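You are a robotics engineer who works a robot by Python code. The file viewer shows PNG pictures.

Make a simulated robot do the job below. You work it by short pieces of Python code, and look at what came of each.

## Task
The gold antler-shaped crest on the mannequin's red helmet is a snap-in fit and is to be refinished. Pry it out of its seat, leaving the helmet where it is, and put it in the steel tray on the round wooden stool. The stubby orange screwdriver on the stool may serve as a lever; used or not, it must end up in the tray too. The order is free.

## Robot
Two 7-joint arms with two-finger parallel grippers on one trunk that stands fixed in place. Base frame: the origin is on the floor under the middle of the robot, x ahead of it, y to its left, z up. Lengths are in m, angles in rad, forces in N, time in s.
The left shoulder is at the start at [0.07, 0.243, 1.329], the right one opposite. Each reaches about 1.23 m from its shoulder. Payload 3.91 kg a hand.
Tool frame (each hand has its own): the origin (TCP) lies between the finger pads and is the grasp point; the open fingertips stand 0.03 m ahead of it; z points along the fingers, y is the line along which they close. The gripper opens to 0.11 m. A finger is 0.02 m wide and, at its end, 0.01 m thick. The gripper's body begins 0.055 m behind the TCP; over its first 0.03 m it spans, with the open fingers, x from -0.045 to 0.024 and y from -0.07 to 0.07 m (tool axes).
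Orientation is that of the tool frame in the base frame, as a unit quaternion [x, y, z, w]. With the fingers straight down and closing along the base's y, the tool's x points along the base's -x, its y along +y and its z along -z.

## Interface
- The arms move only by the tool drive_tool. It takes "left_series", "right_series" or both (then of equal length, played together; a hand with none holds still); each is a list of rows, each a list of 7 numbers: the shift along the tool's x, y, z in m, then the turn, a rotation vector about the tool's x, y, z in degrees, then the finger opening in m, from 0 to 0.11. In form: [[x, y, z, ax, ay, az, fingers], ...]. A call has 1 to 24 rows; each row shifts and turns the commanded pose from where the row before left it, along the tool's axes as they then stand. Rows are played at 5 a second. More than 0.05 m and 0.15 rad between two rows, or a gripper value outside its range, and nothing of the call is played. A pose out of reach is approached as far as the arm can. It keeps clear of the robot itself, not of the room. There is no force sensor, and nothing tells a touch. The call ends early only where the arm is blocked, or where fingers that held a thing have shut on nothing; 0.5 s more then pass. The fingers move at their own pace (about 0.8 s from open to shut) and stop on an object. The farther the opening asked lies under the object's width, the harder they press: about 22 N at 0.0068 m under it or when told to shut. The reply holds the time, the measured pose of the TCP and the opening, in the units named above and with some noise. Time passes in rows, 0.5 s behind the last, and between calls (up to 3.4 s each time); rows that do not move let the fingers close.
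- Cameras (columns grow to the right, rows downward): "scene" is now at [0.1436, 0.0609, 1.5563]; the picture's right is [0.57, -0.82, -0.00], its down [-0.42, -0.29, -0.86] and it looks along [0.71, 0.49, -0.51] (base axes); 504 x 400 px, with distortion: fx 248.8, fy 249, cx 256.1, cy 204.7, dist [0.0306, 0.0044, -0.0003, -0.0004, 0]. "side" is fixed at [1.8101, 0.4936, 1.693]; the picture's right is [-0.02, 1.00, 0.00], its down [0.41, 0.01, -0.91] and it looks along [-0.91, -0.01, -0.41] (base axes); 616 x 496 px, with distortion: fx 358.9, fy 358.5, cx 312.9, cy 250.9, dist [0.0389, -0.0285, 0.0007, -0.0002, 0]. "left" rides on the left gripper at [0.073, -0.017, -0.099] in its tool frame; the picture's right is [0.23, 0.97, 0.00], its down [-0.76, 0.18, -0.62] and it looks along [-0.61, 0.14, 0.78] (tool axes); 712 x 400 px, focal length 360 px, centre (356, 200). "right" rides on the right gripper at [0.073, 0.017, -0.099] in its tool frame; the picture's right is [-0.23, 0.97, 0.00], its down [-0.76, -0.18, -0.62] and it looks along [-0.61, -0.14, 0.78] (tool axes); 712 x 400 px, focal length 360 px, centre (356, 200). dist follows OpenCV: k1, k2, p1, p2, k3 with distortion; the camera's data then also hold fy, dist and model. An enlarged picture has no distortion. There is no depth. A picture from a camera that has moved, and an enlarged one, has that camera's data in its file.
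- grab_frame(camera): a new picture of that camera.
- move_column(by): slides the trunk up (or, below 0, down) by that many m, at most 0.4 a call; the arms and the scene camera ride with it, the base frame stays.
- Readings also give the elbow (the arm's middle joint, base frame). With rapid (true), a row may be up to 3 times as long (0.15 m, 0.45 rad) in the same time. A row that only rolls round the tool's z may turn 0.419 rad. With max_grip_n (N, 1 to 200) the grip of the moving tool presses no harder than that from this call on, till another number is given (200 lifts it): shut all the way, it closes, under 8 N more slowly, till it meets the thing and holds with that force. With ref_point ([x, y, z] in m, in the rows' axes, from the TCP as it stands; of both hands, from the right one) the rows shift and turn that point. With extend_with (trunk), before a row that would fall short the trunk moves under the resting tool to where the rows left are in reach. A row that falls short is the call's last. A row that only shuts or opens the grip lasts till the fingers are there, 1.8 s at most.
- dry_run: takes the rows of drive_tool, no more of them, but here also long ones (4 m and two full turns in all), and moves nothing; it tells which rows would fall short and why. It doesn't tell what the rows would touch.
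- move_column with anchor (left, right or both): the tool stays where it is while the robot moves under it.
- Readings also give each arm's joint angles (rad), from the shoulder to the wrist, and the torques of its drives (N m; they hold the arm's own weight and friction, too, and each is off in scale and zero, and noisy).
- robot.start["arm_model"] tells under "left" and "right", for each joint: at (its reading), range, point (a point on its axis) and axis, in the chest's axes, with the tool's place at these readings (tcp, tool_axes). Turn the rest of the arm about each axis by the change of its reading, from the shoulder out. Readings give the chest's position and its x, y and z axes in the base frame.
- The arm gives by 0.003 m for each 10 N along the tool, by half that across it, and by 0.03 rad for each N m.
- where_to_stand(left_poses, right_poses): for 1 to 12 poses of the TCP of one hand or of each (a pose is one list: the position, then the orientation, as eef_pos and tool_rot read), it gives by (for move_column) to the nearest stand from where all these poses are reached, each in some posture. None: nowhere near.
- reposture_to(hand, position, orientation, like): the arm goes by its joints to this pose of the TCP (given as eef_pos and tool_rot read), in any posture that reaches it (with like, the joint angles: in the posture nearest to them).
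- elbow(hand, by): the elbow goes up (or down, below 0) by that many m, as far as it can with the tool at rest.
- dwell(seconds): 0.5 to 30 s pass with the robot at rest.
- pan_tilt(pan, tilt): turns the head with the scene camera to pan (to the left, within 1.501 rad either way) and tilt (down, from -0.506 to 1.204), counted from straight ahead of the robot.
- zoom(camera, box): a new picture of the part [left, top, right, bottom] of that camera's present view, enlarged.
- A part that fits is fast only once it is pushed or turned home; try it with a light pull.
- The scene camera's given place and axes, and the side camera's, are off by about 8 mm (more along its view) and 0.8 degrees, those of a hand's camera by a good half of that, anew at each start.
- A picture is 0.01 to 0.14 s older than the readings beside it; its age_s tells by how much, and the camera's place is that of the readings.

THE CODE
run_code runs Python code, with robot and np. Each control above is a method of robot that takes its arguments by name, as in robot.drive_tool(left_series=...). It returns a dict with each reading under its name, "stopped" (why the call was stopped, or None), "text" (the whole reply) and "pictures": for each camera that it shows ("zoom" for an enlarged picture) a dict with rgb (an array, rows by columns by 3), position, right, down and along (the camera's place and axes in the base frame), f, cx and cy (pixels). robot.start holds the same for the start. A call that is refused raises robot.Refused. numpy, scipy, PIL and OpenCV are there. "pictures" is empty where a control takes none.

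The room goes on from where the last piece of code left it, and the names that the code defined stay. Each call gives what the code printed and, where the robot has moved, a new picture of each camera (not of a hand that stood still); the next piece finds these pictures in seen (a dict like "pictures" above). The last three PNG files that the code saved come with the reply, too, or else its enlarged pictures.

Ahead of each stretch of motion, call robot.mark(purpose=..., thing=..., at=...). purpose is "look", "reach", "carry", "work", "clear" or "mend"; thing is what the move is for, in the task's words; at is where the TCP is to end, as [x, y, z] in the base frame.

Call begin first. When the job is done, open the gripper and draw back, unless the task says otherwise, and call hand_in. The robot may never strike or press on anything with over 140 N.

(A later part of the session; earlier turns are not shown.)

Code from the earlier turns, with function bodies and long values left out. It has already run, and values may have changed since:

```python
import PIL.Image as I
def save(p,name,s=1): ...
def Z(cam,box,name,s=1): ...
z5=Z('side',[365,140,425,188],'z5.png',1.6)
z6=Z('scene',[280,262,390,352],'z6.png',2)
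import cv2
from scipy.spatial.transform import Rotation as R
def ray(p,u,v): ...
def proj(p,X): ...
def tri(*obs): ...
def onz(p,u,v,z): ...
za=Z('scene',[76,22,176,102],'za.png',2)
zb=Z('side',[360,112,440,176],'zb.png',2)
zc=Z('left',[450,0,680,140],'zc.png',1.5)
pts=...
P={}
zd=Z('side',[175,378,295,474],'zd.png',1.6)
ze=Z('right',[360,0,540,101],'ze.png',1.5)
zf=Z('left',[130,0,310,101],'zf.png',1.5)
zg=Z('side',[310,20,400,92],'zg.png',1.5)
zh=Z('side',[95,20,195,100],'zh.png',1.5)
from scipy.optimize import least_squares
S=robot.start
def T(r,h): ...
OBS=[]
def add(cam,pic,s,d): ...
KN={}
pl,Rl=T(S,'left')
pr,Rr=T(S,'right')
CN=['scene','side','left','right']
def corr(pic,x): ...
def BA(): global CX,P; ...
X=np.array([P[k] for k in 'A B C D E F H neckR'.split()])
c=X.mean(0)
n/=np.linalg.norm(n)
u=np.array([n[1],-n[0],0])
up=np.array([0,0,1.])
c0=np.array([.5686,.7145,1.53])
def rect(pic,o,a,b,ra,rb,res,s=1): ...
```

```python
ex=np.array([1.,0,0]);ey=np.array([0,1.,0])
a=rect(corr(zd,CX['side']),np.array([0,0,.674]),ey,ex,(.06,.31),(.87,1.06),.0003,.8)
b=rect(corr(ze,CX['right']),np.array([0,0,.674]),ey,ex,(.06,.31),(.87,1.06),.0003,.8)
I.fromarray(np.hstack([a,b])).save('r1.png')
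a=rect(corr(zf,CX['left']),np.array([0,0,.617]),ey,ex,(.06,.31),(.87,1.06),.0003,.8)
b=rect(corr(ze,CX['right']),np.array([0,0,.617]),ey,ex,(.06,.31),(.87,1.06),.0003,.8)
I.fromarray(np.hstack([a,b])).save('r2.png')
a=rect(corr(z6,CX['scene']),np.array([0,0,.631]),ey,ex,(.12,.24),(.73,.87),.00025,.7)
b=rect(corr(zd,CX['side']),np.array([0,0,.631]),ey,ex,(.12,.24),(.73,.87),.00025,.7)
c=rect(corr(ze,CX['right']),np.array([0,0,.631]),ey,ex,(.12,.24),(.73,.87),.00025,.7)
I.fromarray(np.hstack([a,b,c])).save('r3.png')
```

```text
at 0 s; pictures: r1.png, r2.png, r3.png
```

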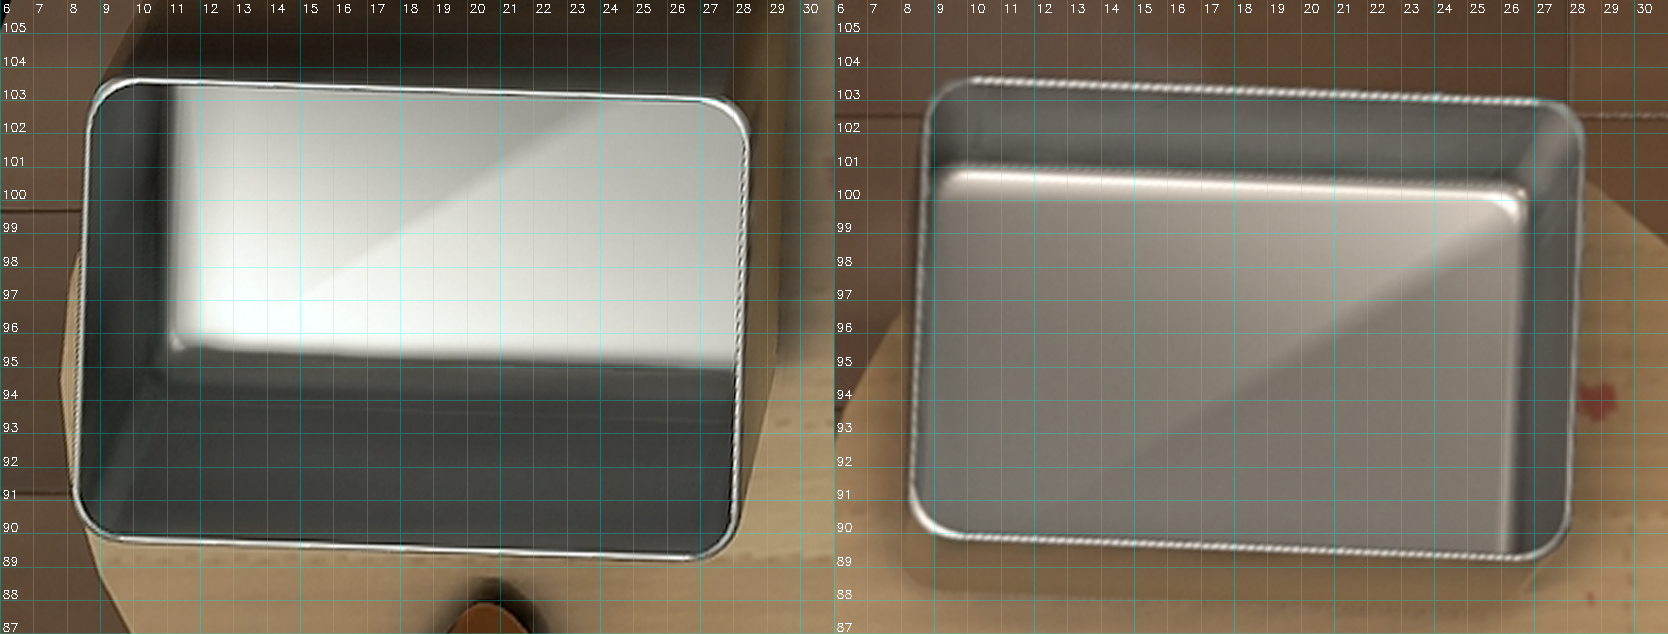

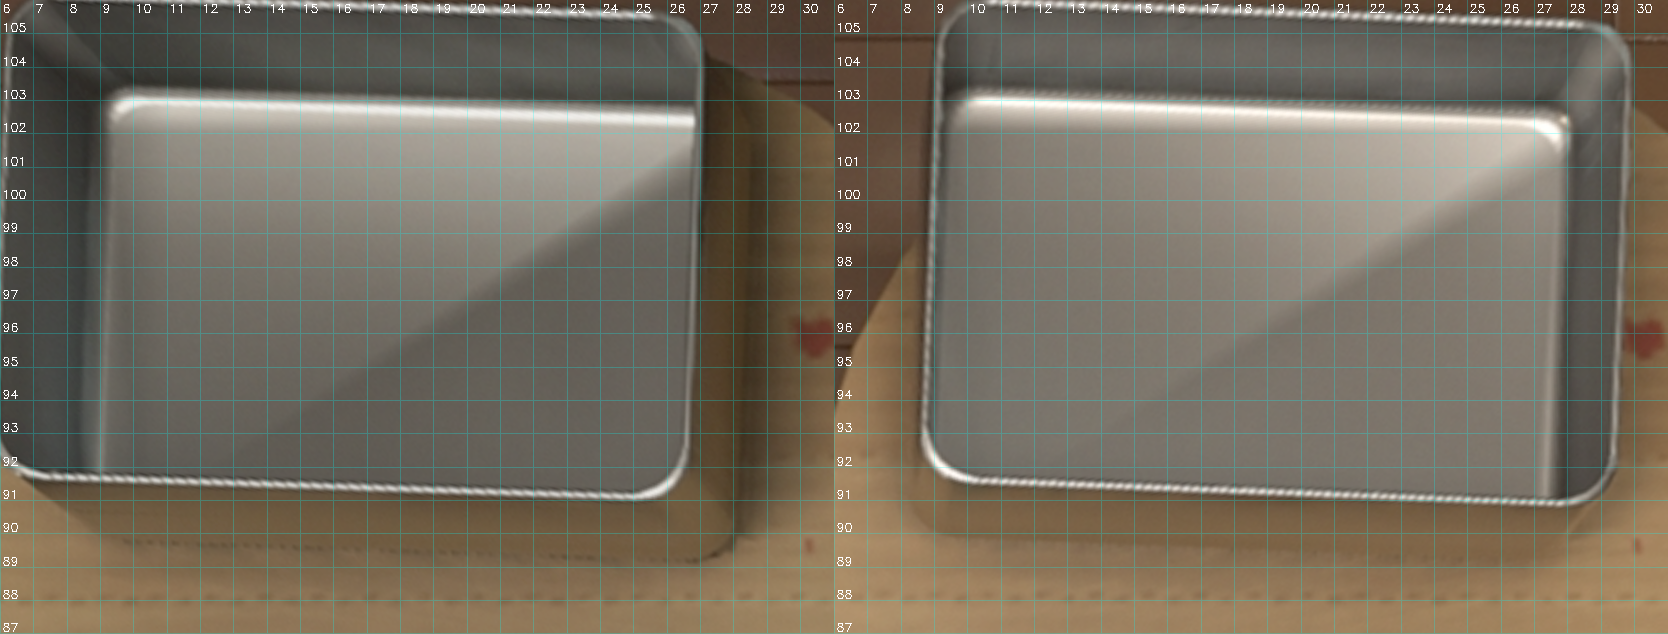

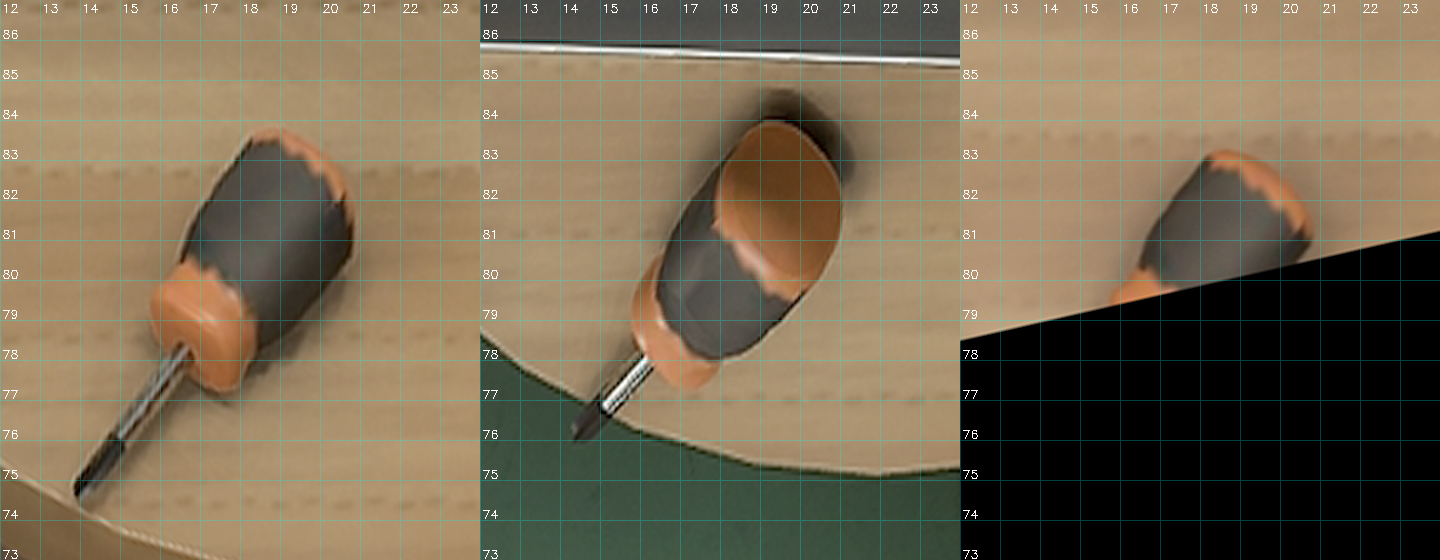

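```python
from scipy.spatial.transform import Slerp
from scipy.interpolate import CubicSpline
def frame(x,z):
    z=np.array(z,float);z/=np.linalg.norm(z);x=np.array(x,float);x-=z*(x@z);x/=np.linalg.norm(x);return np.array([x,np.cross(z,x),z]).T
def pose(p,M): return [float(v) for v in np.r_[p,R.from_matrix(M).as_quat()]]
def rows_from(p,M,seq):
    out=[]
    for q,N,g in seq:
        out.append([float(v) for v in np.r_[M.T@(q-p),R.from_matrix(M.T@N).as_rotvec(degrees=True),g]]);p,M=q,N
    return out
def ease(N,a=.25):
    t=(np.arange(N)+.5)/N;v=np.minimum(1,np.minimum(t,1-t)/a);v=np.sin(v*np.pi/2);return np.cumsum(v)/v.sum()
def bez(cp,s):
    cp=[np.array(c,float) for c in cp]
    while len(cp)>1: cp=[a*(1-s)+b*s for a,b in zip(cp,cp[1:])]
    return cp[0]
def path(cp,M0,M1,g0,g1,N,rs=(0,1),a=.25):
    sl=Slerp([0,1],R.from_matrix([M0,M1]));seq=[]
    for s in ease(N,a):
        t=np.clip((s-rs[0])/(rs[1]-rs[0]),0,1)
        seq.append((bez(cp,s),sl(t).as_matrix(),g0+(g1-g0)*min(1,s)))
    return seq
def lim(rows):
    r=np.array(rows);return np.linalg.norm(r[:,:3],axis=1).max(),np.radians(np.linalg.norm(r[:,3:6],axis=1)).max()
Mg=frame(-up,n);pg=c0+.005*u-.003*up-.011*n
Md=frame(-ex,-up)
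Rz=lambda a:R.from_euler('z',a,degrees=True).as_matrix()
ps=[pose(pg,Mg),pose(pg+.04*up,Mg),pose([.97,.18,.648],Md),pose([.807,.183,.648],Rz(37)@Md)]
print(robot.where_to_stand(right_poses=ps)['text'])
print(robot.where_to_stand(left_poses=ps)['text'])
pre=pg-.07*n
seq=path([pr,pr+[-.05,.2,-.03],pre-.2*n,pre],Rr,Mg,.11,.06,24)
rows=rows_from(pr,Rr,seq);print(lim(rows))
d=robot.dry_run(right_series=rows);print(d)
d=robot.dry_run(right_series=rows_from(pr,Rr,seq[3::4]+[(pg,Mg,.06),(pg+.04*up,Mg,.06),(pg+.04*up-.15*n,Mg,.06),(np.array([.96,.18,.8]),Md,.06),(np.array([.97,.18,.648]),Md,.06)]));print(d)
```

```text
by: None
by: -0.3
(np.float64(0.0388939629678268), np.float64(0.09461071581361434))
{'stopped': None, 'text': 'every row is in reach', 'every row is in reach': '', 'pictures': {}}
{'stopped': None, 'text': "right hand would fall short: row 7, 8, 9, 11 (row 7: the arm would meet the robot's body; short by 0.057 m and 0.0 rad; the last pose is in reach with the trunk moved by -0.2 m; with extend_with the robot looks for a place from which the rows are in reach)", 'right hand would fall short': "row 7, 8, 9, 11 (row 7: the arm would meet the robot's body; short by 0.057 m and 0.0 rad; the last pose is in reach with the trunk moved by -0.2 m; with extend_with the robot looks for a place from which the rows are in reach)", 'pictures': {}}
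at 0 s; pictures: scene, side
```

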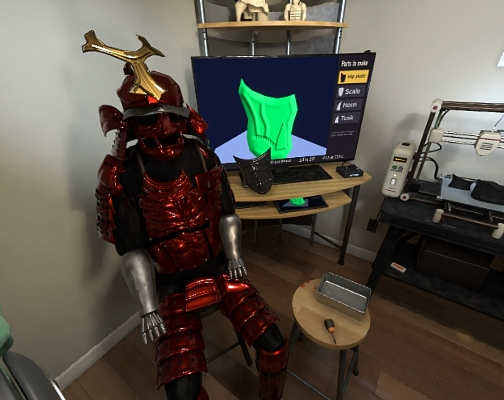

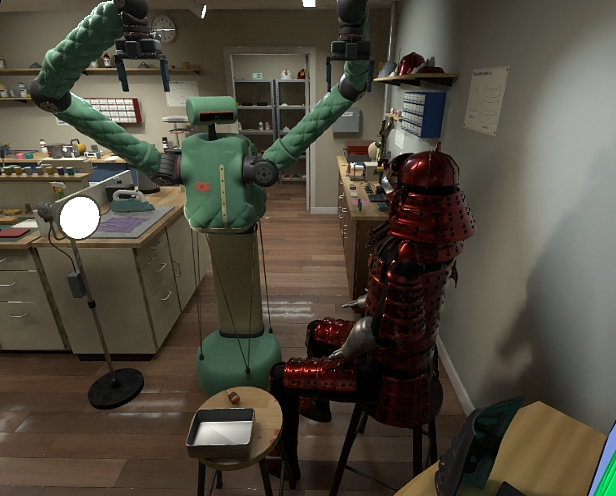

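```python
AM=S['arm_model']
def FK(h,q,r):
    m=AM[h];M=np.eye(3);t=np.zeros(3);js=[]
    for i in range(7):
        a=np.array(m['axis'][i]);p=np.array(m['point'][i]);js.append(M@p+t)
        Ri=R.from_rotvec(a/np.linalg.norm(a)*(q[i]-m['at'][i])).as_matrix()
        t=t+M@(p-Ri@p);M=M@Ri
    C=np.array(r['chest axes']).T;cp=np.array(r['chest position'])
    return cp+C@(M@m['tcp']+t),C@M@np.array(m['tool_axes']).T,[cp+C@j for j in js]
def IK(h,p,M,q0,r,w=.01):
    rg=np.array(AM[h]['range']);q0=np.clip(q0,rg[:,0]+1e-3,rg[:,1]-1e-3)
    def f(q):
        a,b,_=FK(h,q,r);return np.r_[(a-p)*3,R.from_matrix(M.T@b).as_rotvec(),w*(q-q0)]
    s=least_squares(f,q0,bounds=rg.T);return s.x,np.linalg.norm(s.fun[:6])
print(FK('left',S['left_joint angles'],S)[:2])
q=np.array(S['right_joint angles'])
for p_,M_,g in seq[3::4]+[(pg,Mg,0)]:
    q,e=IK('right',p_,M_,q,S);print(q,round(e,4),FK('right',q,S)[2][3])
print(robot.where_to_stand(right_poses=ps[:1])['text'])
print(robot.where_to_stand(right_poses=ps[2:])['text'])
print(robot.where_to_stand(left_poses=ps[:2])['text'])
print(robot.where_to_stand(left_poses=ps[2:])['text'])
seqL=path([pl,pl-.08*n,pre-.1*n+.03*up,pre],Rl,Mg,.11,.06,20)
q=np.array(S['left_joint angles'])
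for p_,M_,g in seqL[3::4]+[(pg,Mg,0)]:
    q,e=IK('left',p_,M_,q,S);print(q,round(e,4),FK('left',q,S)[2][3])
print(robot.dry_run(left_series=rows_from(pl,Rl,seqL[1::2]+[(pg,Mg,.06),(pg+.04*up,Mg,.06),(pg+.04*up-.15*n,Mg,.06),(np.array([.85,.18,1.]),Md,.06),(np.array([.97,.18,.648]),Md,.06)]))['text'])
```

```text
(array([0.5891, 0.5846, 1.7114]), array([[-1.    , -0.0013,  0.0059],
       [-0.0013,  1.    ,  0.0007],
       [-0.0059,  0.0007, -1.    ]]))
[ 2.2684  0.3576 -1.4115  1.4913 -1.008   1.851  -1.9313] 0.0 [ 0.4648 -0.3985  1.6662]
[ 2.2421  0.2627 -1.3605  1.6523 -1.2278  1.5223 -1.8831] 0.0001 [ 0.4821 -0.349   1.6648]
[ 2.2136  0.1118 -1.3747  1.7541 -1.571   1.2217 -1.7694] 0.0001 [ 0.4997 -0.2677  1.6585]
[ 2.1539 -0.0788 -1.4291  1.7361 -2.0395  1.0046 -1.6347] 0.0001 [ 0.5154 -0.1644  1.6277]
[ 2.0275 -0.2624 -1.4775  1.574  -2.5398  0.8114 -1.5797] 0.0001 [ 0.5293 -0.0676  1.5573]
[ 1.9451 -0.3439 -1.4863  1.4341 -2.7831  0.6715 -1.5759] 0.0001 [ 0.5318 -0.0264  1.5126]
[ 2.0144 -0.4014 -1.5706  1.2808 -2.7802  0.5306 -1.4779] 0.0847 [0.5072 0.0019 1.5355]
by: None
by: None
by: 0.0
by: -0.4
[ 0.0092  2.2715  0.439   1.5546  2.1421 -1.7784  0.3531] 0.0001 [0.1011 0.6447 1.6891]
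[ 0.2011  2.1893  0.3603  1.8882  1.7885 -1.5945  0.739 ] 0.0001 [0.04   0.6746 1.6527]
[ 0.346   2.0863  0.2142  2.1729  1.3127 -1.581   1.1315] 0.0001 [0.0122 0.7082 1.5976]
[ 0.3981  2.0172 -0.0078  2.322   0.7769 -1.674   1.4766] 0.0001 [0.0146 0.7295 1.5574]
[ 0.3366  2.0002 -0.0911  2.3115  0.4931 -1.7493  1.6523] 0.0001 [0.0324 0.7347 1.5499]
[ 0.3588  1.9844 -0.1715  2.1895  0.4393 -1.6179  1.6265] 0.0 [0.0307 0.7393 1.539 ]
left hand would fall short: row 14, 15 (row 14: joint 1, 2 at its end (1 is at the shoulder); short by 0.065 m and 0.157 rad; another posture of the arm reaches the last pose; with extend_with the robot looks for a place from which the rows are in reach)
at 0 s; pictures: scene, side
```

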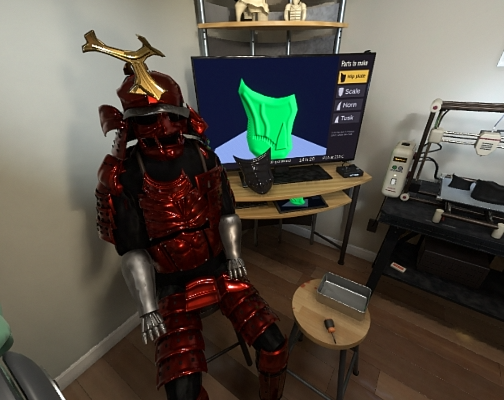

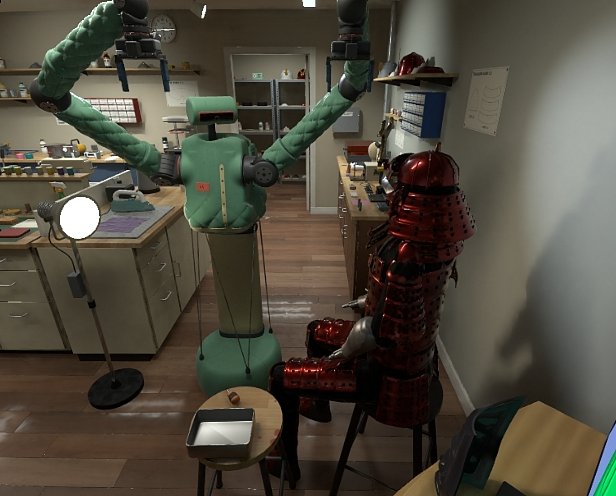

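```python
sp=corr(S['pictures']['side'],CX['side']);sc=corr(S['pictures']['scene'],CX['scene'])
print('wall',onz(sp,465,415,0),onz(sp,440,362,0),onz(sc,60,388,0),onz(sc,135,325,0))
def gpts(g):
    P_=[[x,s*(g/2+t),z] for x in(-.01,.01) for s in(-1,1) for t in(0,.013) for z in(.03,0,-.05)]
    P_+=[[x,y,z] for x in(-.045,.03) for y in(-.072,.072) for z in(-.055,-.11)]+[[.1,y,z] for y in(-.045,.01) for z in(-.08,-.13)]
    return np.array(P_)
pre=pg-.05*n
seqL=path([pl,pl-.03*n-.03*u-.05*up,pre-.07*n+.01*up,pre],Rl,Mg,.11,.056,20,rs=(0,.92),a=.2)
rows=rows_from(pl,Rl,seqL);print(lim(rows))
for p_,M_,g in seqL:
    W=p_+gpts(g)@M_.T-c0;print(p_,round((W@n).max(),3),round(W[:,2].min(),3))
print(robot.dry_run(left_series=rows)['text'])
# self-motion at grasp
for q0 in ([.35,1.98,-.17,2.19,.44,-1.6,1.6],[.2,1.5,0,2.19,0,-1.6,1.2],[.2,1.1,0,2.19,0,-1.6,1.0],[.6,1.0,.5,2.19,0,-1.6,.8]):
    q,e=IK('left',pg,Mg,np.array(q0),S);print(q,round(e,4),FK('left',q,S)[2][3])
```

```text
wall [0.3195 1.3346 0.    ] [-0.1082  1.3285  0.    ] [0.1056 1.3573 0.    ] [0.5356 1.3517 0.    ]
(np.float64(0.0147429432343066), np.float64(0.1177537654036383))
[0.599  0.59   1.7048] -0.015 0.144
[0.5951 0.5888 1.6995] -0.021 0.136
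[0.5893 0.5874 1.691 ] -0.029 0.125
[0.5824 0.5864 1.68  ] -0.04 0.111
[0.5756 0.586  1.6679] -0.05 0.097
[0.569  0.5863 1.6551] -0.054 0.083
[0.5628 0.5874 1.6419] -0.057 0.069
[0.557  0.5892 1.6285] -0.06 0.056
[0.5517 0.5917 1.615 ] -0.063 0.044
[0.5471 0.595  1.6018] -0.064 0.033
[0.5432 0.5991 1.5889] -0.065 0.013
[0.5401 0.604  1.5767] -0.065 -0.011
[0.5379 0.6098 1.5653] -0.064 -0.033
[0.5367 0.6163 1.5549] -0.062 -0.053
[0.5366 0.6238 1.5458] -0.058 -0.071
[0.5377 0.6321 1.5382] -0.054 -0.085
[0.5401 0.641  1.5324] -0.048 -0.097
[0.5431 0.6493 1.5289] -0.04 -0.101
[0.5456 0.6552 1.5274] -0.033 -0.103
[0.5466 0.6574 1.527 ] -0.031 -0.103
every row is in reach
[ 0.3619  1.9776 -0.1701  2.1895  0.4357 -1.621   1.6197] 0.0 [0.0313 0.7407 1.5357]
[ 0.302   1.4701  0.206   2.1895  0.1245 -1.7755  1.092 ] 0.0001 [0.1194 0.7804 1.2942]
[ 0.4522  1.3238  0.1476  2.1895  0.0216 -1.7871  0.9298] 0.0001 [0.1593 0.7673 1.2299]
[ 0.5581  1.1017  0.1845  2.1895 -0.1347 -1.7734  0.6834] 0.0001 [0.228  0.727  1.1451]
at 0 s; pictures: scene, side
```

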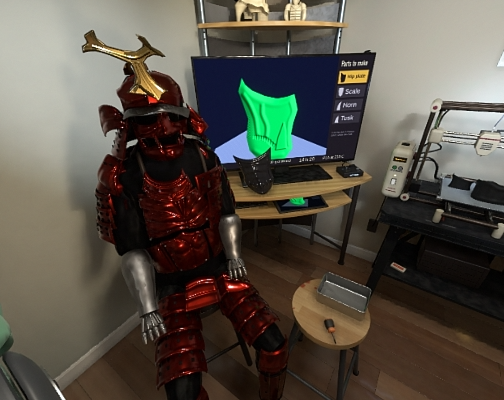

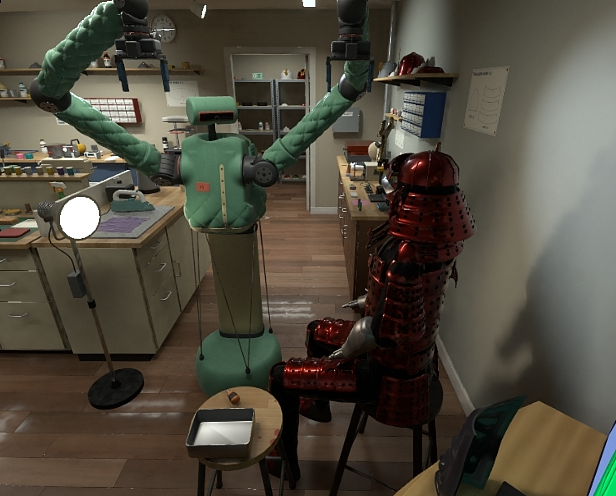

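```python
CMD=[pl.copy(),Rl.copy()];LOG=[]
def go(seq,**kw):
    rows=rows_from(CMD[0],CMD[1],seq)
    r=robot.drive_tool(left_series=rows,**kw);CMD[:]=[np.array(seq[-1][0]),seq[-1][1]];LOG.append(r)
    p,M=T(r,'left')
    print('stopped',r['stopped'],'t',r['time'],'pos',p,'err',p-CMD[0],'rot err deg',R.from_matrix(CMD[1].T@M).as_rotvec(degrees=True),'w',r['left_gripper_width'])
    print(' q',r['left_joint angles'],'tau',r['left_joint torques'],'elbow',r['left_elbow'],'chest',r['chest position'])
    return r
robot.mark(purpose='reach',thing='gold antler-shaped crest',at=[float(v) for v in pg])
r=go(seqL)
z7=Z('side',[330,112,440,200],'z7.png',1.5)
h1=robot.grab_frame(camera='left')['pictures']['left'];save(h1,'h1.png',2)
```

```text
stopped None t 5.3 pos [0.5449 0.6561 1.5266] err [-0.0017 -0.0013 -0.0004] rot err deg [0.2268 0.0334 0.4038] w 0.0568
 q [0.361, 2.077, -0.154, 2.3, 0.525, -1.679, 1.703] tau [10.14, 28.62, 15.12, -5.26, -1.44, 0.17, 0.13] elbow [0.0115, 0.7183, 1.5818] chest [0.0095, 0.0042, 1.3282]
at 5 s; pictures: scene, left, side, z7.png, h1.png
```

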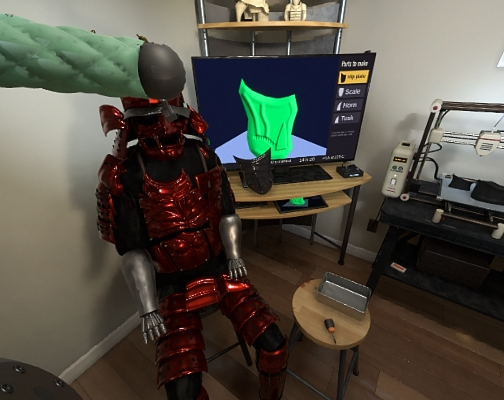

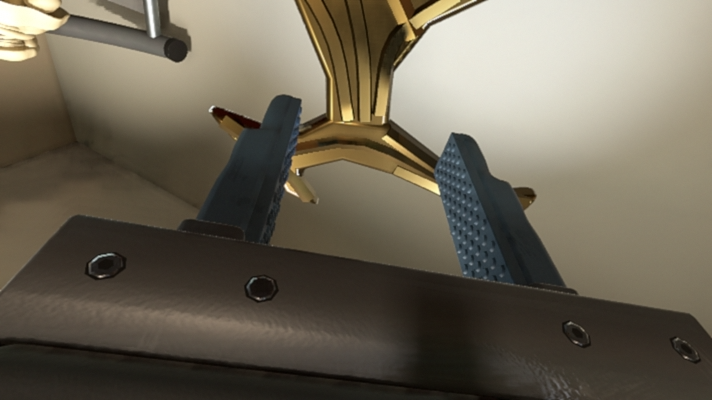

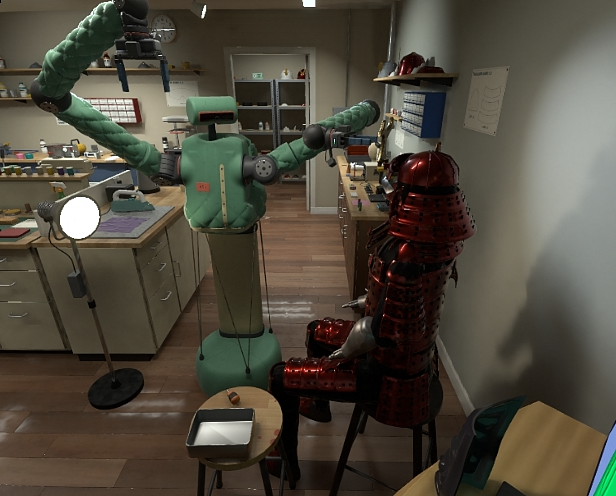

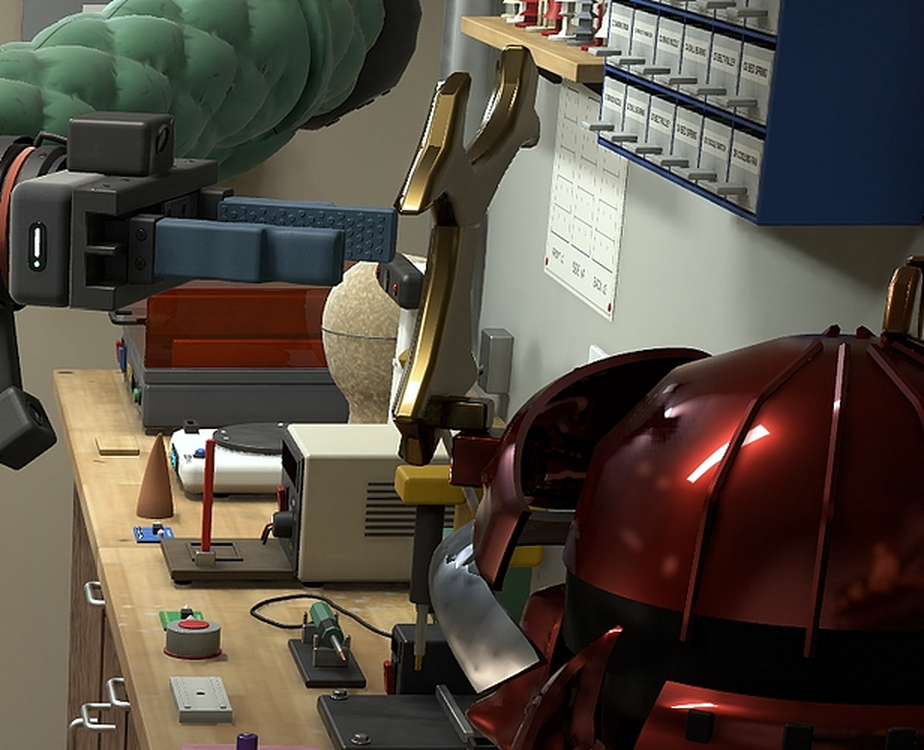

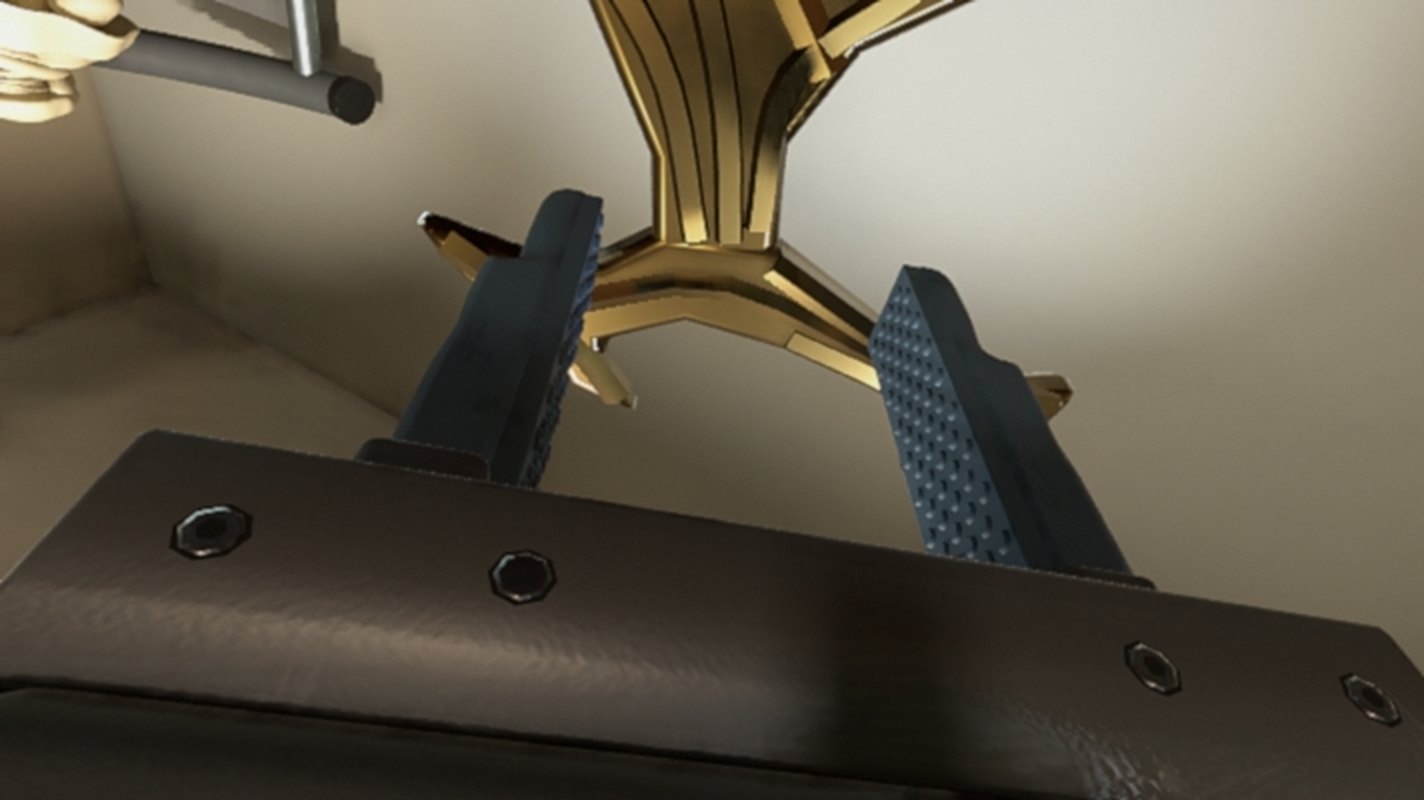

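```python
p1,M1=T(r,'left');w=.0564/2
KN['f1']=p1+M1@[.01,-w,.03];KN['f2']=p1+M1@[.01,w,.03];KN['f3']=p1+M1@[-.01,w,.03]
add('left',h1,2,dict(A=(420,217),C=(634,405),V=(686,320),r2=(768,277),r3=(790,345),neckR=(655,243),f1=(603,197),f2=(905,265),f3=(868,345)))
add('side',z7,1.5,dict(f3=(396,209),f2=(393,262)))
BA()
for k in 'A B C D E F G H V r1 r2 r3 neckR'.split(): d=P[k]-c0;print(k,np.array([d@u,d@n,d[2]]))
print('tcp',(p1-c0)@u,(p1-c0)@n,(p1-c0)[2])
a=rect(corr(h1,CX['left']),c0,u,up,(-.05,.06),(-.06,.05),.0002,.8)
b=rect(corr(za,CX['scene']),c0,u,up,(-.05,.06),(-.06,.05),.0002,.8)
I.fromarray(np.hstack([a,b])).save('r1.png')
```

```text
scene [-0.0004 -0.0017  0.0116  0.0008 -0.0046  0.0127]
side [ 0.0001  0.0011  0.0031 -0.0044  0.002   0.0044]
left [-0.0058  0.0025  0.0059 -0.0045 -0.0072 -0.0046]
right [ 0.0002 -0.0005 -0.0035  0.0027  0.0071 -0.003 ]
A [0.6409 0.6811 1.5495] [0.1, 2.0, 0.4, 2.6]
B [0.6292 0.686  1.4717] [0.4, 0.3, 0.3]
C [0.5874 0.7069 1.5935] [0.4, 0.3, 0.4, 0.8]
D [0.6072 0.6955 1.4514] [0.0, 0.0]
E [0.5089 0.7405 1.5977] [0.3, 0.4]
F [0.4815 0.757  1.5565] [0.1, 0.1]
G [0.6093 0.7129 1.4434] [0.1, 0.1]
H [0.5414 0.7297 1.4725] [0.3, 0.4]
V [0.5783 0.7067 1.5581] [0.4, 0.2, 0.1]
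neck [0.7867 0.1633 0.634 ] [1.7, 2.0]
neckR [0.5885 0.7033 1.5383] [0.8, 0.3, 1.1]
r1 [0.606  0.6942 1.5582] [0.7, 0.6]
r2 [0.5622 0.7114 1.54  ] [0.4, 0.5, 0.2]
r3 [0.5531 0.7169 1.5574] [0.6, 0.7, 1.0]
s1 [0.9627 0.3014 0.6175] [0.8, 0.3, 0.8, 0.4]
s2 [0.9006 0.2996 0.6176] [0.4, 0.0, 0.5, 0.1]
s3 [0.8095 0.3376 0.6177] [0.3, 0.2, 0.2]
tfm [1.0357 0.0893 0.6773] [1.4, 0.5, 1.2, 0.2]
tfp [1.0295 0.2804 0.676 ] [0.8, 0.3, 1.5, 0.2]
tip [0.7556 0.1388 0.6255] [0.5, 0.5]
tnm [0.9058 0.085  0.6781] [3.1, 0.6, 1.1, 0.7]
tnp [0.899  0.2749 0.6772] [0.5, 0.5, 1.6, 0.7]
l1 None [2.5]
l2 None [2.0]
r1k None [1.5]
r2k None [1.3]
f1 None [2.4]
f2 None [0.5, 1.1]
f3 None [0.4, 1.4]
A [0.0796 0.0013 0.0195]
B [ 0.0669  0.0006 -0.0583]
C [0.0203 0.0014 0.0635]
D [ 0.0431 -0.0004 -0.0786]
E [-0.065  -0.0025  0.0677]
F [-0.0969  0.0005  0.0265]
G [ 0.0373  0.0162 -0.0866]
H [-0.0311  0.0019 -0.0575]
V [ 0.0121 -0.0028  0.0281]
r1 [ 0.0425 -0.0021  0.0282]
r2 [-0.0045 -0.0056  0.01  ]
r3 [-0.015  -0.0045  0.0274]
neckR [ 0.0228 -0.0014  0.0083]
tcp 0.003991586672743854 -0.06289926260167103 -0.0034000000000000696
at 5 s; pictures: r1.png
```

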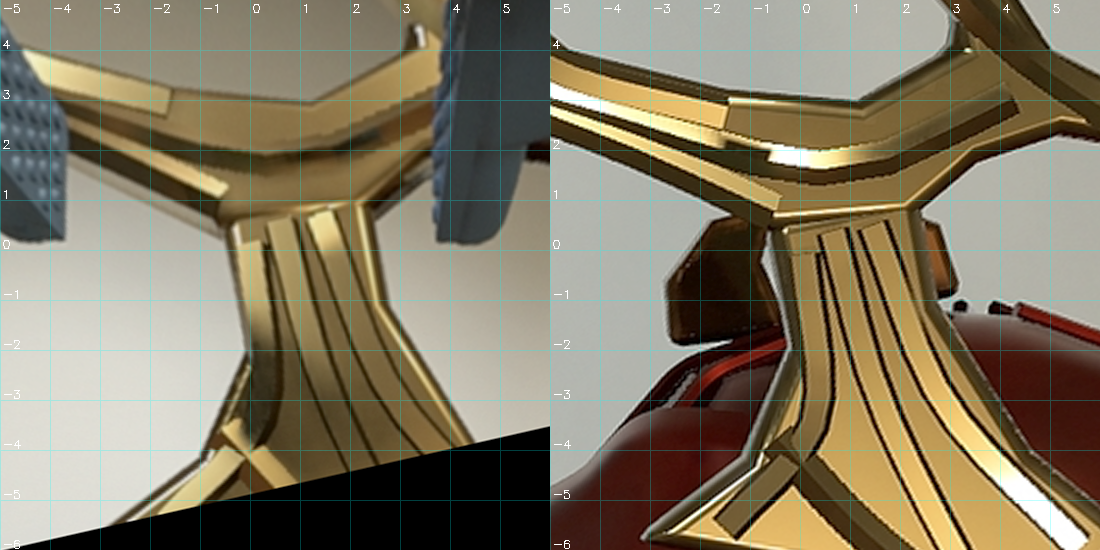

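```python
al=np.radians(5);Mg=frame(np.sin(al)*u-np.cos(al)*up,n)
pg=c0+.0112*u-.0028*up-.0095*n
seq=path([CMD[0],pg-.025*n,pg],CMD[1],Mg,.056,.05,7,rs=(0,.6))+[(pg,Mg,0.0)]
r=go(seq)
z8=Z('side',[355,112,445,184],'z8.png',1.5)
ref=Z('side',[365,140,425,188],'ref.png',1.6)
```

```text
stopped None t 8.2 pos [0.5735 0.6982 1.5295] err [-0.0011 -0.0029  0.0023] rot err deg [ 0.1874 -0.0831 -0.033 ] w 0.0003
 q [0.347, 2.032, -0.168, 2.204, 0.468, -1.613, 1.754] tau [10.7, 31.22, 16.86, -5.44, -1.5, 0.33, 0.16] elbow [0.0234, 0.7323, 1.5619] chest [0.0097, 0.0043, 1.3285]
at 9 s; pictures: scene, left, side, z8.png, ref.png
```

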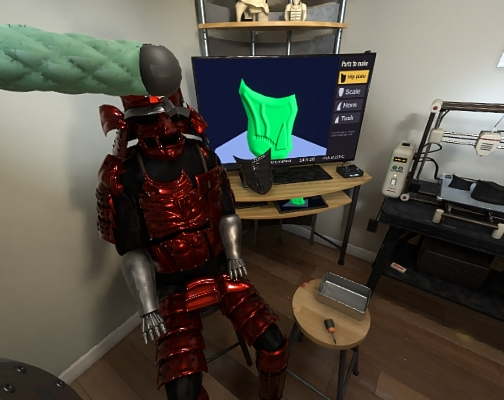

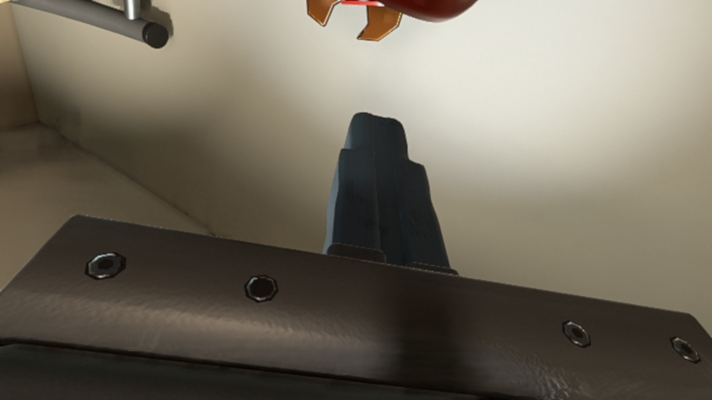

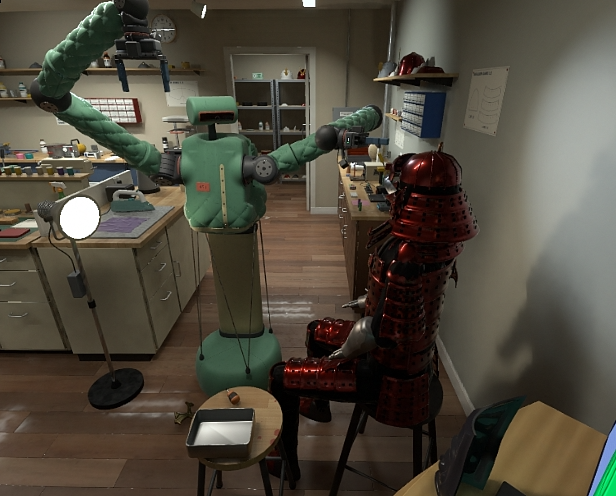

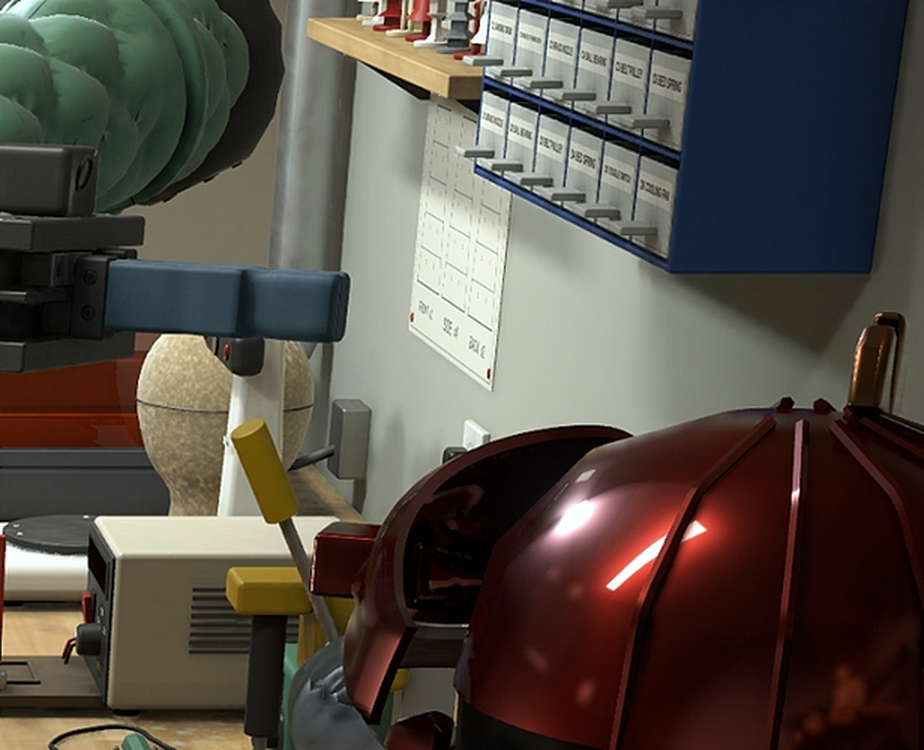

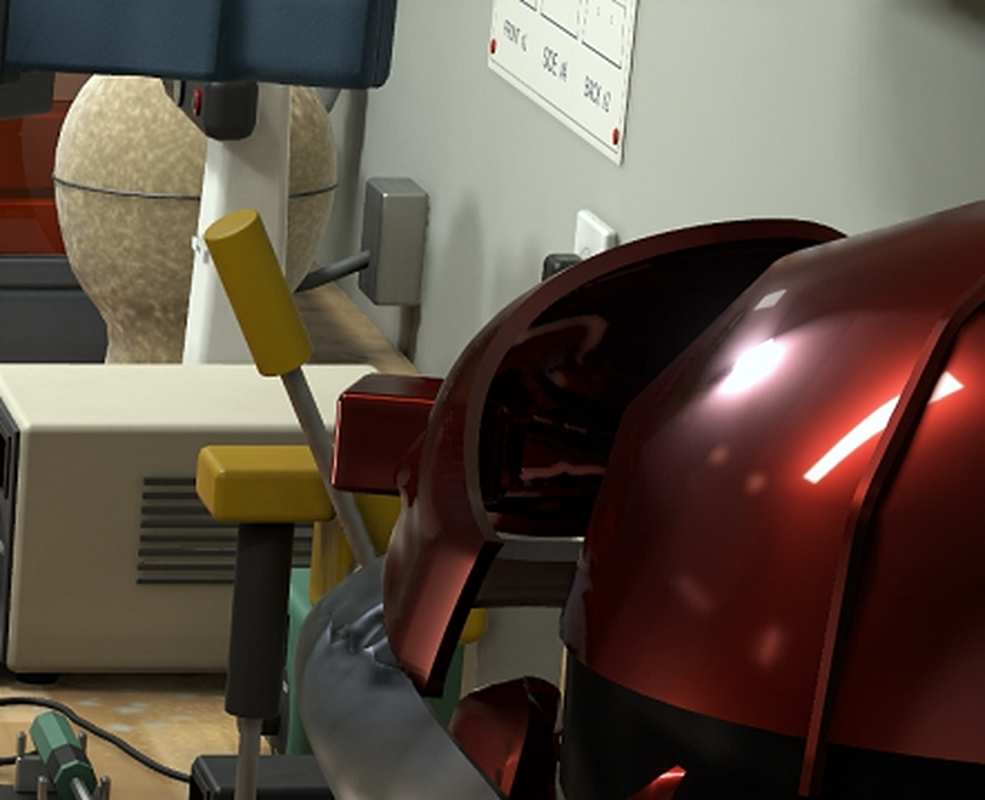

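```python
print(r['text'])
zi=Z('side',[155,388,215,436],'zi.png',1.6)
sp=corr(seen['side'],CX['side']);X=onz(sp,183,412,0.01);print(X)
g=robot.grab_frame(camera='right')['pictures']['right'];save(g,'g.png');print(proj(g,X),proj(seen['scene'],X))
zj=Z('side',[130,330,330,490],'zj.png',1.6)
```

```text
time: 8.2
left_eef_pos: [0.5735, 0.6982, 1.5295]
left_tool_rot: [-0.401, 0.582, 0.349, 0.616]
left_gripper_width: 0.0003
left_joint angles: [0.347, 2.032, -0.168, 2.204, 0.468, -1.613, 1.754]
left_joint torques: [10.7, 31.22, 16.86, -5.44, -1.5, 0.33, 0.16]
left_elbow: [0.0234, 0.7323, 1.5619]
right_eef_pos: [0.6417, -0.0113, 1.7061]
right_tool_rot: [0.001, 1.0, -0.001, -0.001]
right_gripper_width: 0.11
right_joint angles: [2.283, 0.407, -1.443, 1.44, -0.922, 2.009, -1.913]
right_joint torques: [44.66, -1.49, 15.14, -10.85, -0.2, -0.5, -0.07]
right_elbow: [0.4537, -0.4216, 1.6668]
left joints allow a turn about the tool's z of: [5.236, -4.014]
trunk travel left (down, up): [-0.774, 0.166]
chest position: [0.0097, 0.0043, 1.3285]
chest axes: [[1.0, 0.0, -0.0066], [0.0, 1.0, -0.0033], [0.0066, 0.0033, 1.0]]
head pan, tilt: [0.602, 0.531]
[ 0.3252 -0.2647  0.01  ]
[ 267.1049 -148.1156] [396.0148 709.261 ]
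at 9 s; pictures: zi.png, g.png, zj.png
```

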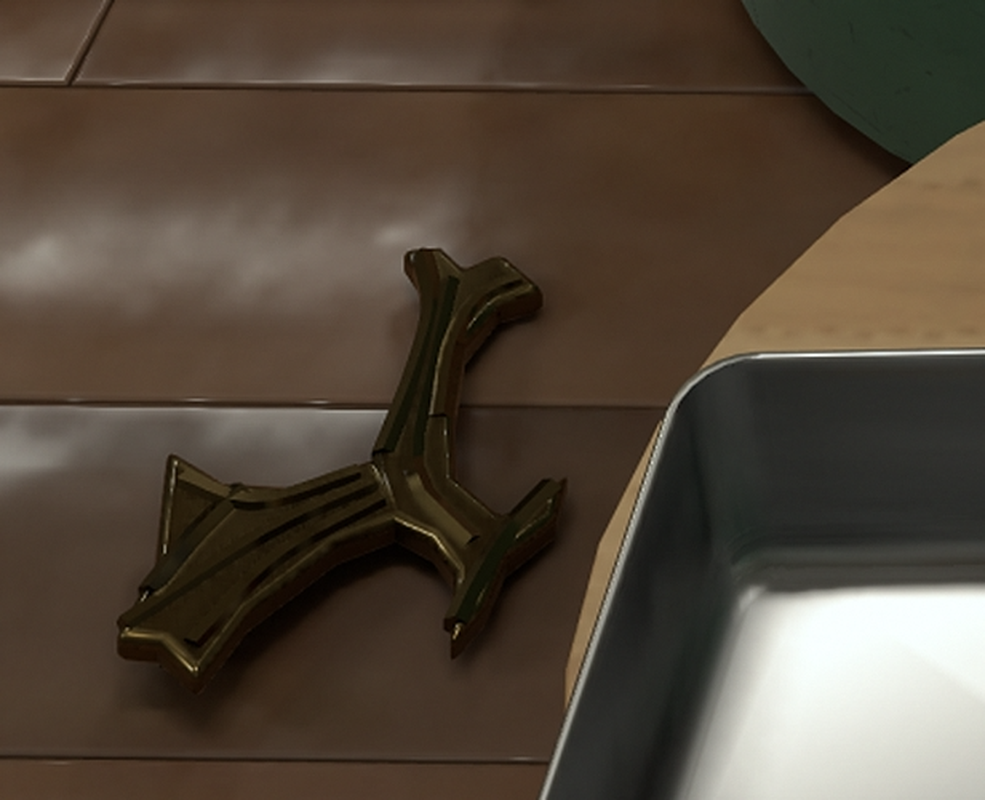

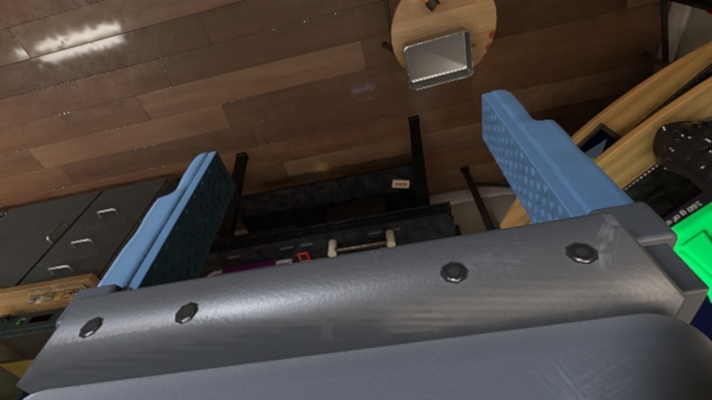

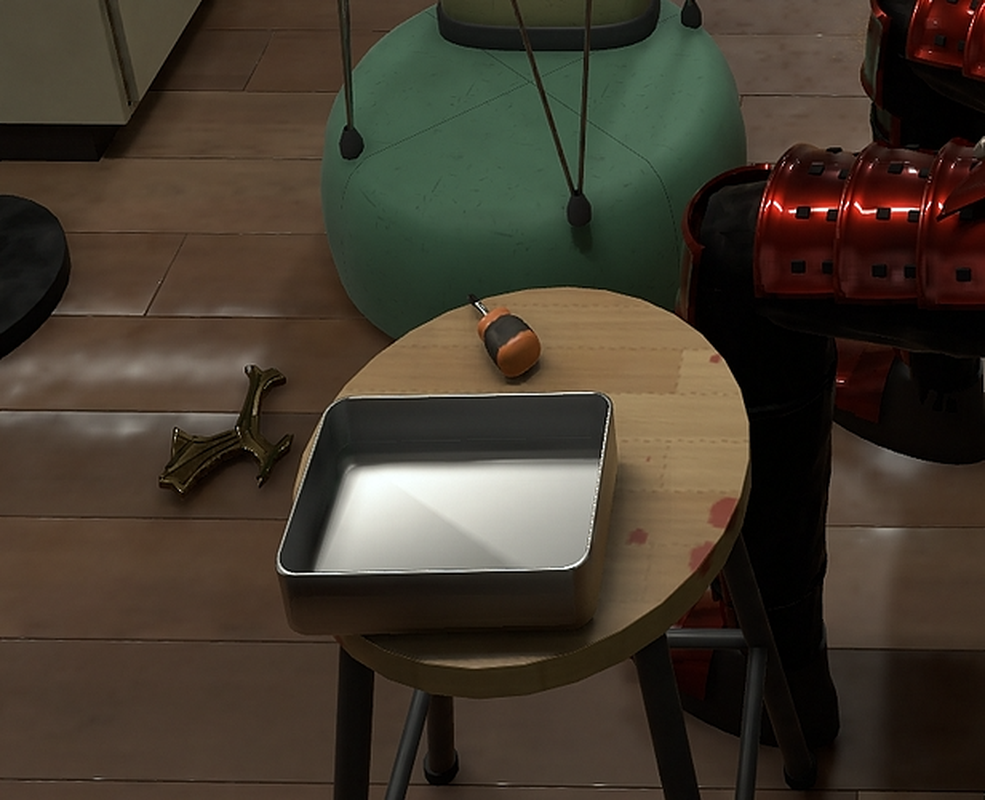

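```python
print('lamp base',onz(sp,115,386,0.03),'bench corner',onz(sp,155,362,0))
robot.mark(purpose='look',thing='gold antler-shaped crest on the floor',at=[float(v) for v in CMD[0]])
r=robot.pan_tilt(pan=-0.75,tilt=1.0)
s2=robot.grab_frame(camera='scene')['pictures']['scene'];save(s2,'s2.png',2)
zk=Z('side',[0,170,300,420],'zk.png',1.6)
print(proj(s2,X))
```

```text
lamp base [ 0.1512 -0.7346  0.03  ] bench corner [-0.0912 -0.5979  0.    ]
[257.1073 301.9744]
at 11 s; pictures: scene, side, s2.png, zk.png
```

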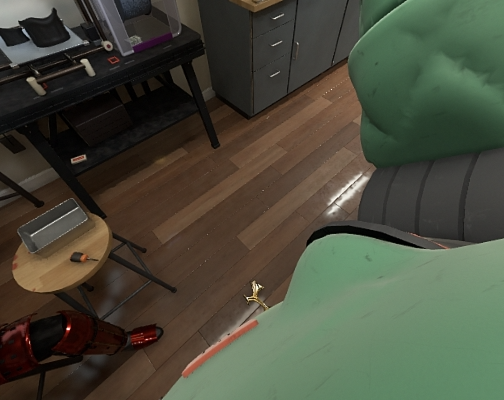

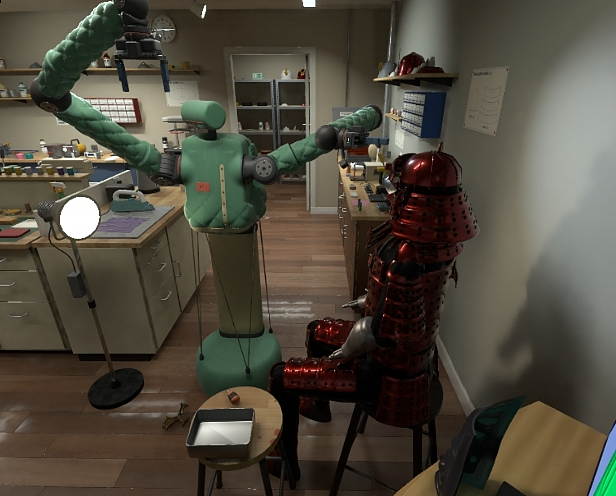

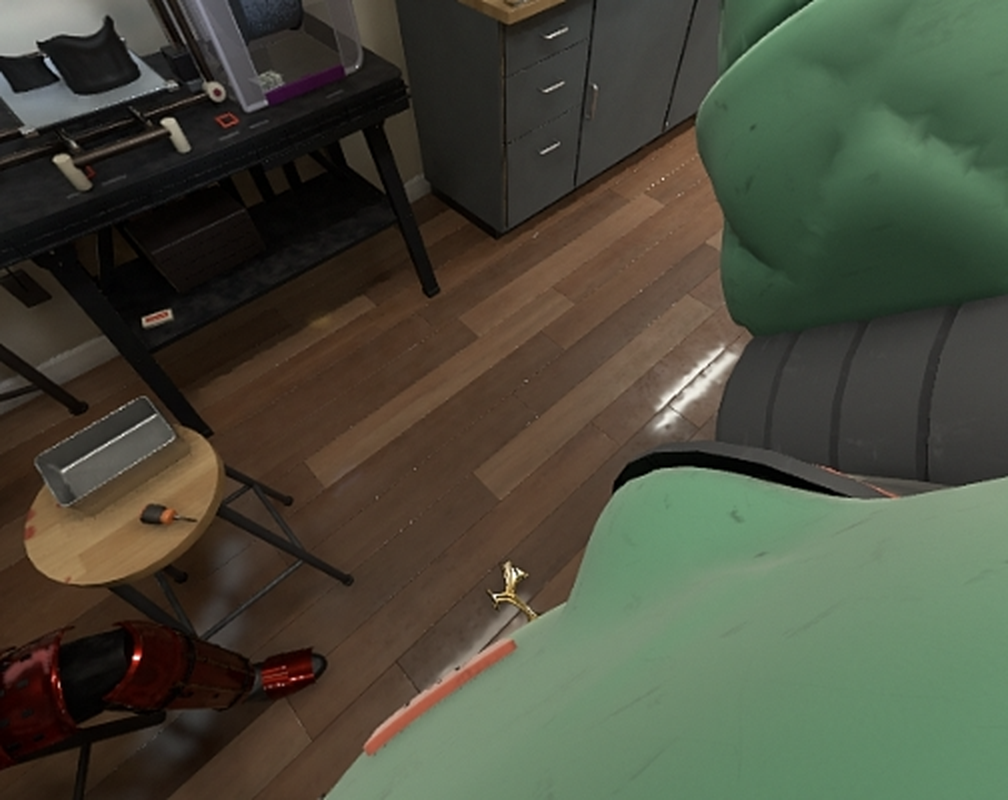

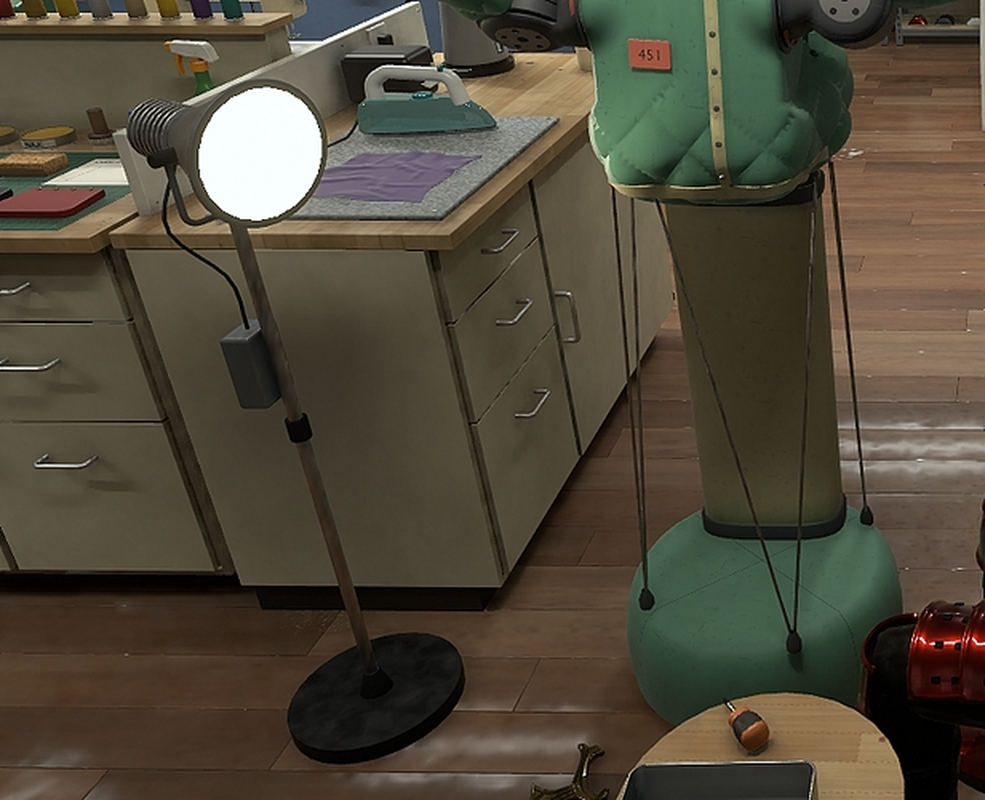

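```python
zi=Z('side',[150,392,210,440],'zi.png',1.6)
zl=Z('scene',[230,274,282,315],'zl.png',2)
print(r['time'])
```

```text
10.9
at 11 s; pictures: zi.png, zl.png
```

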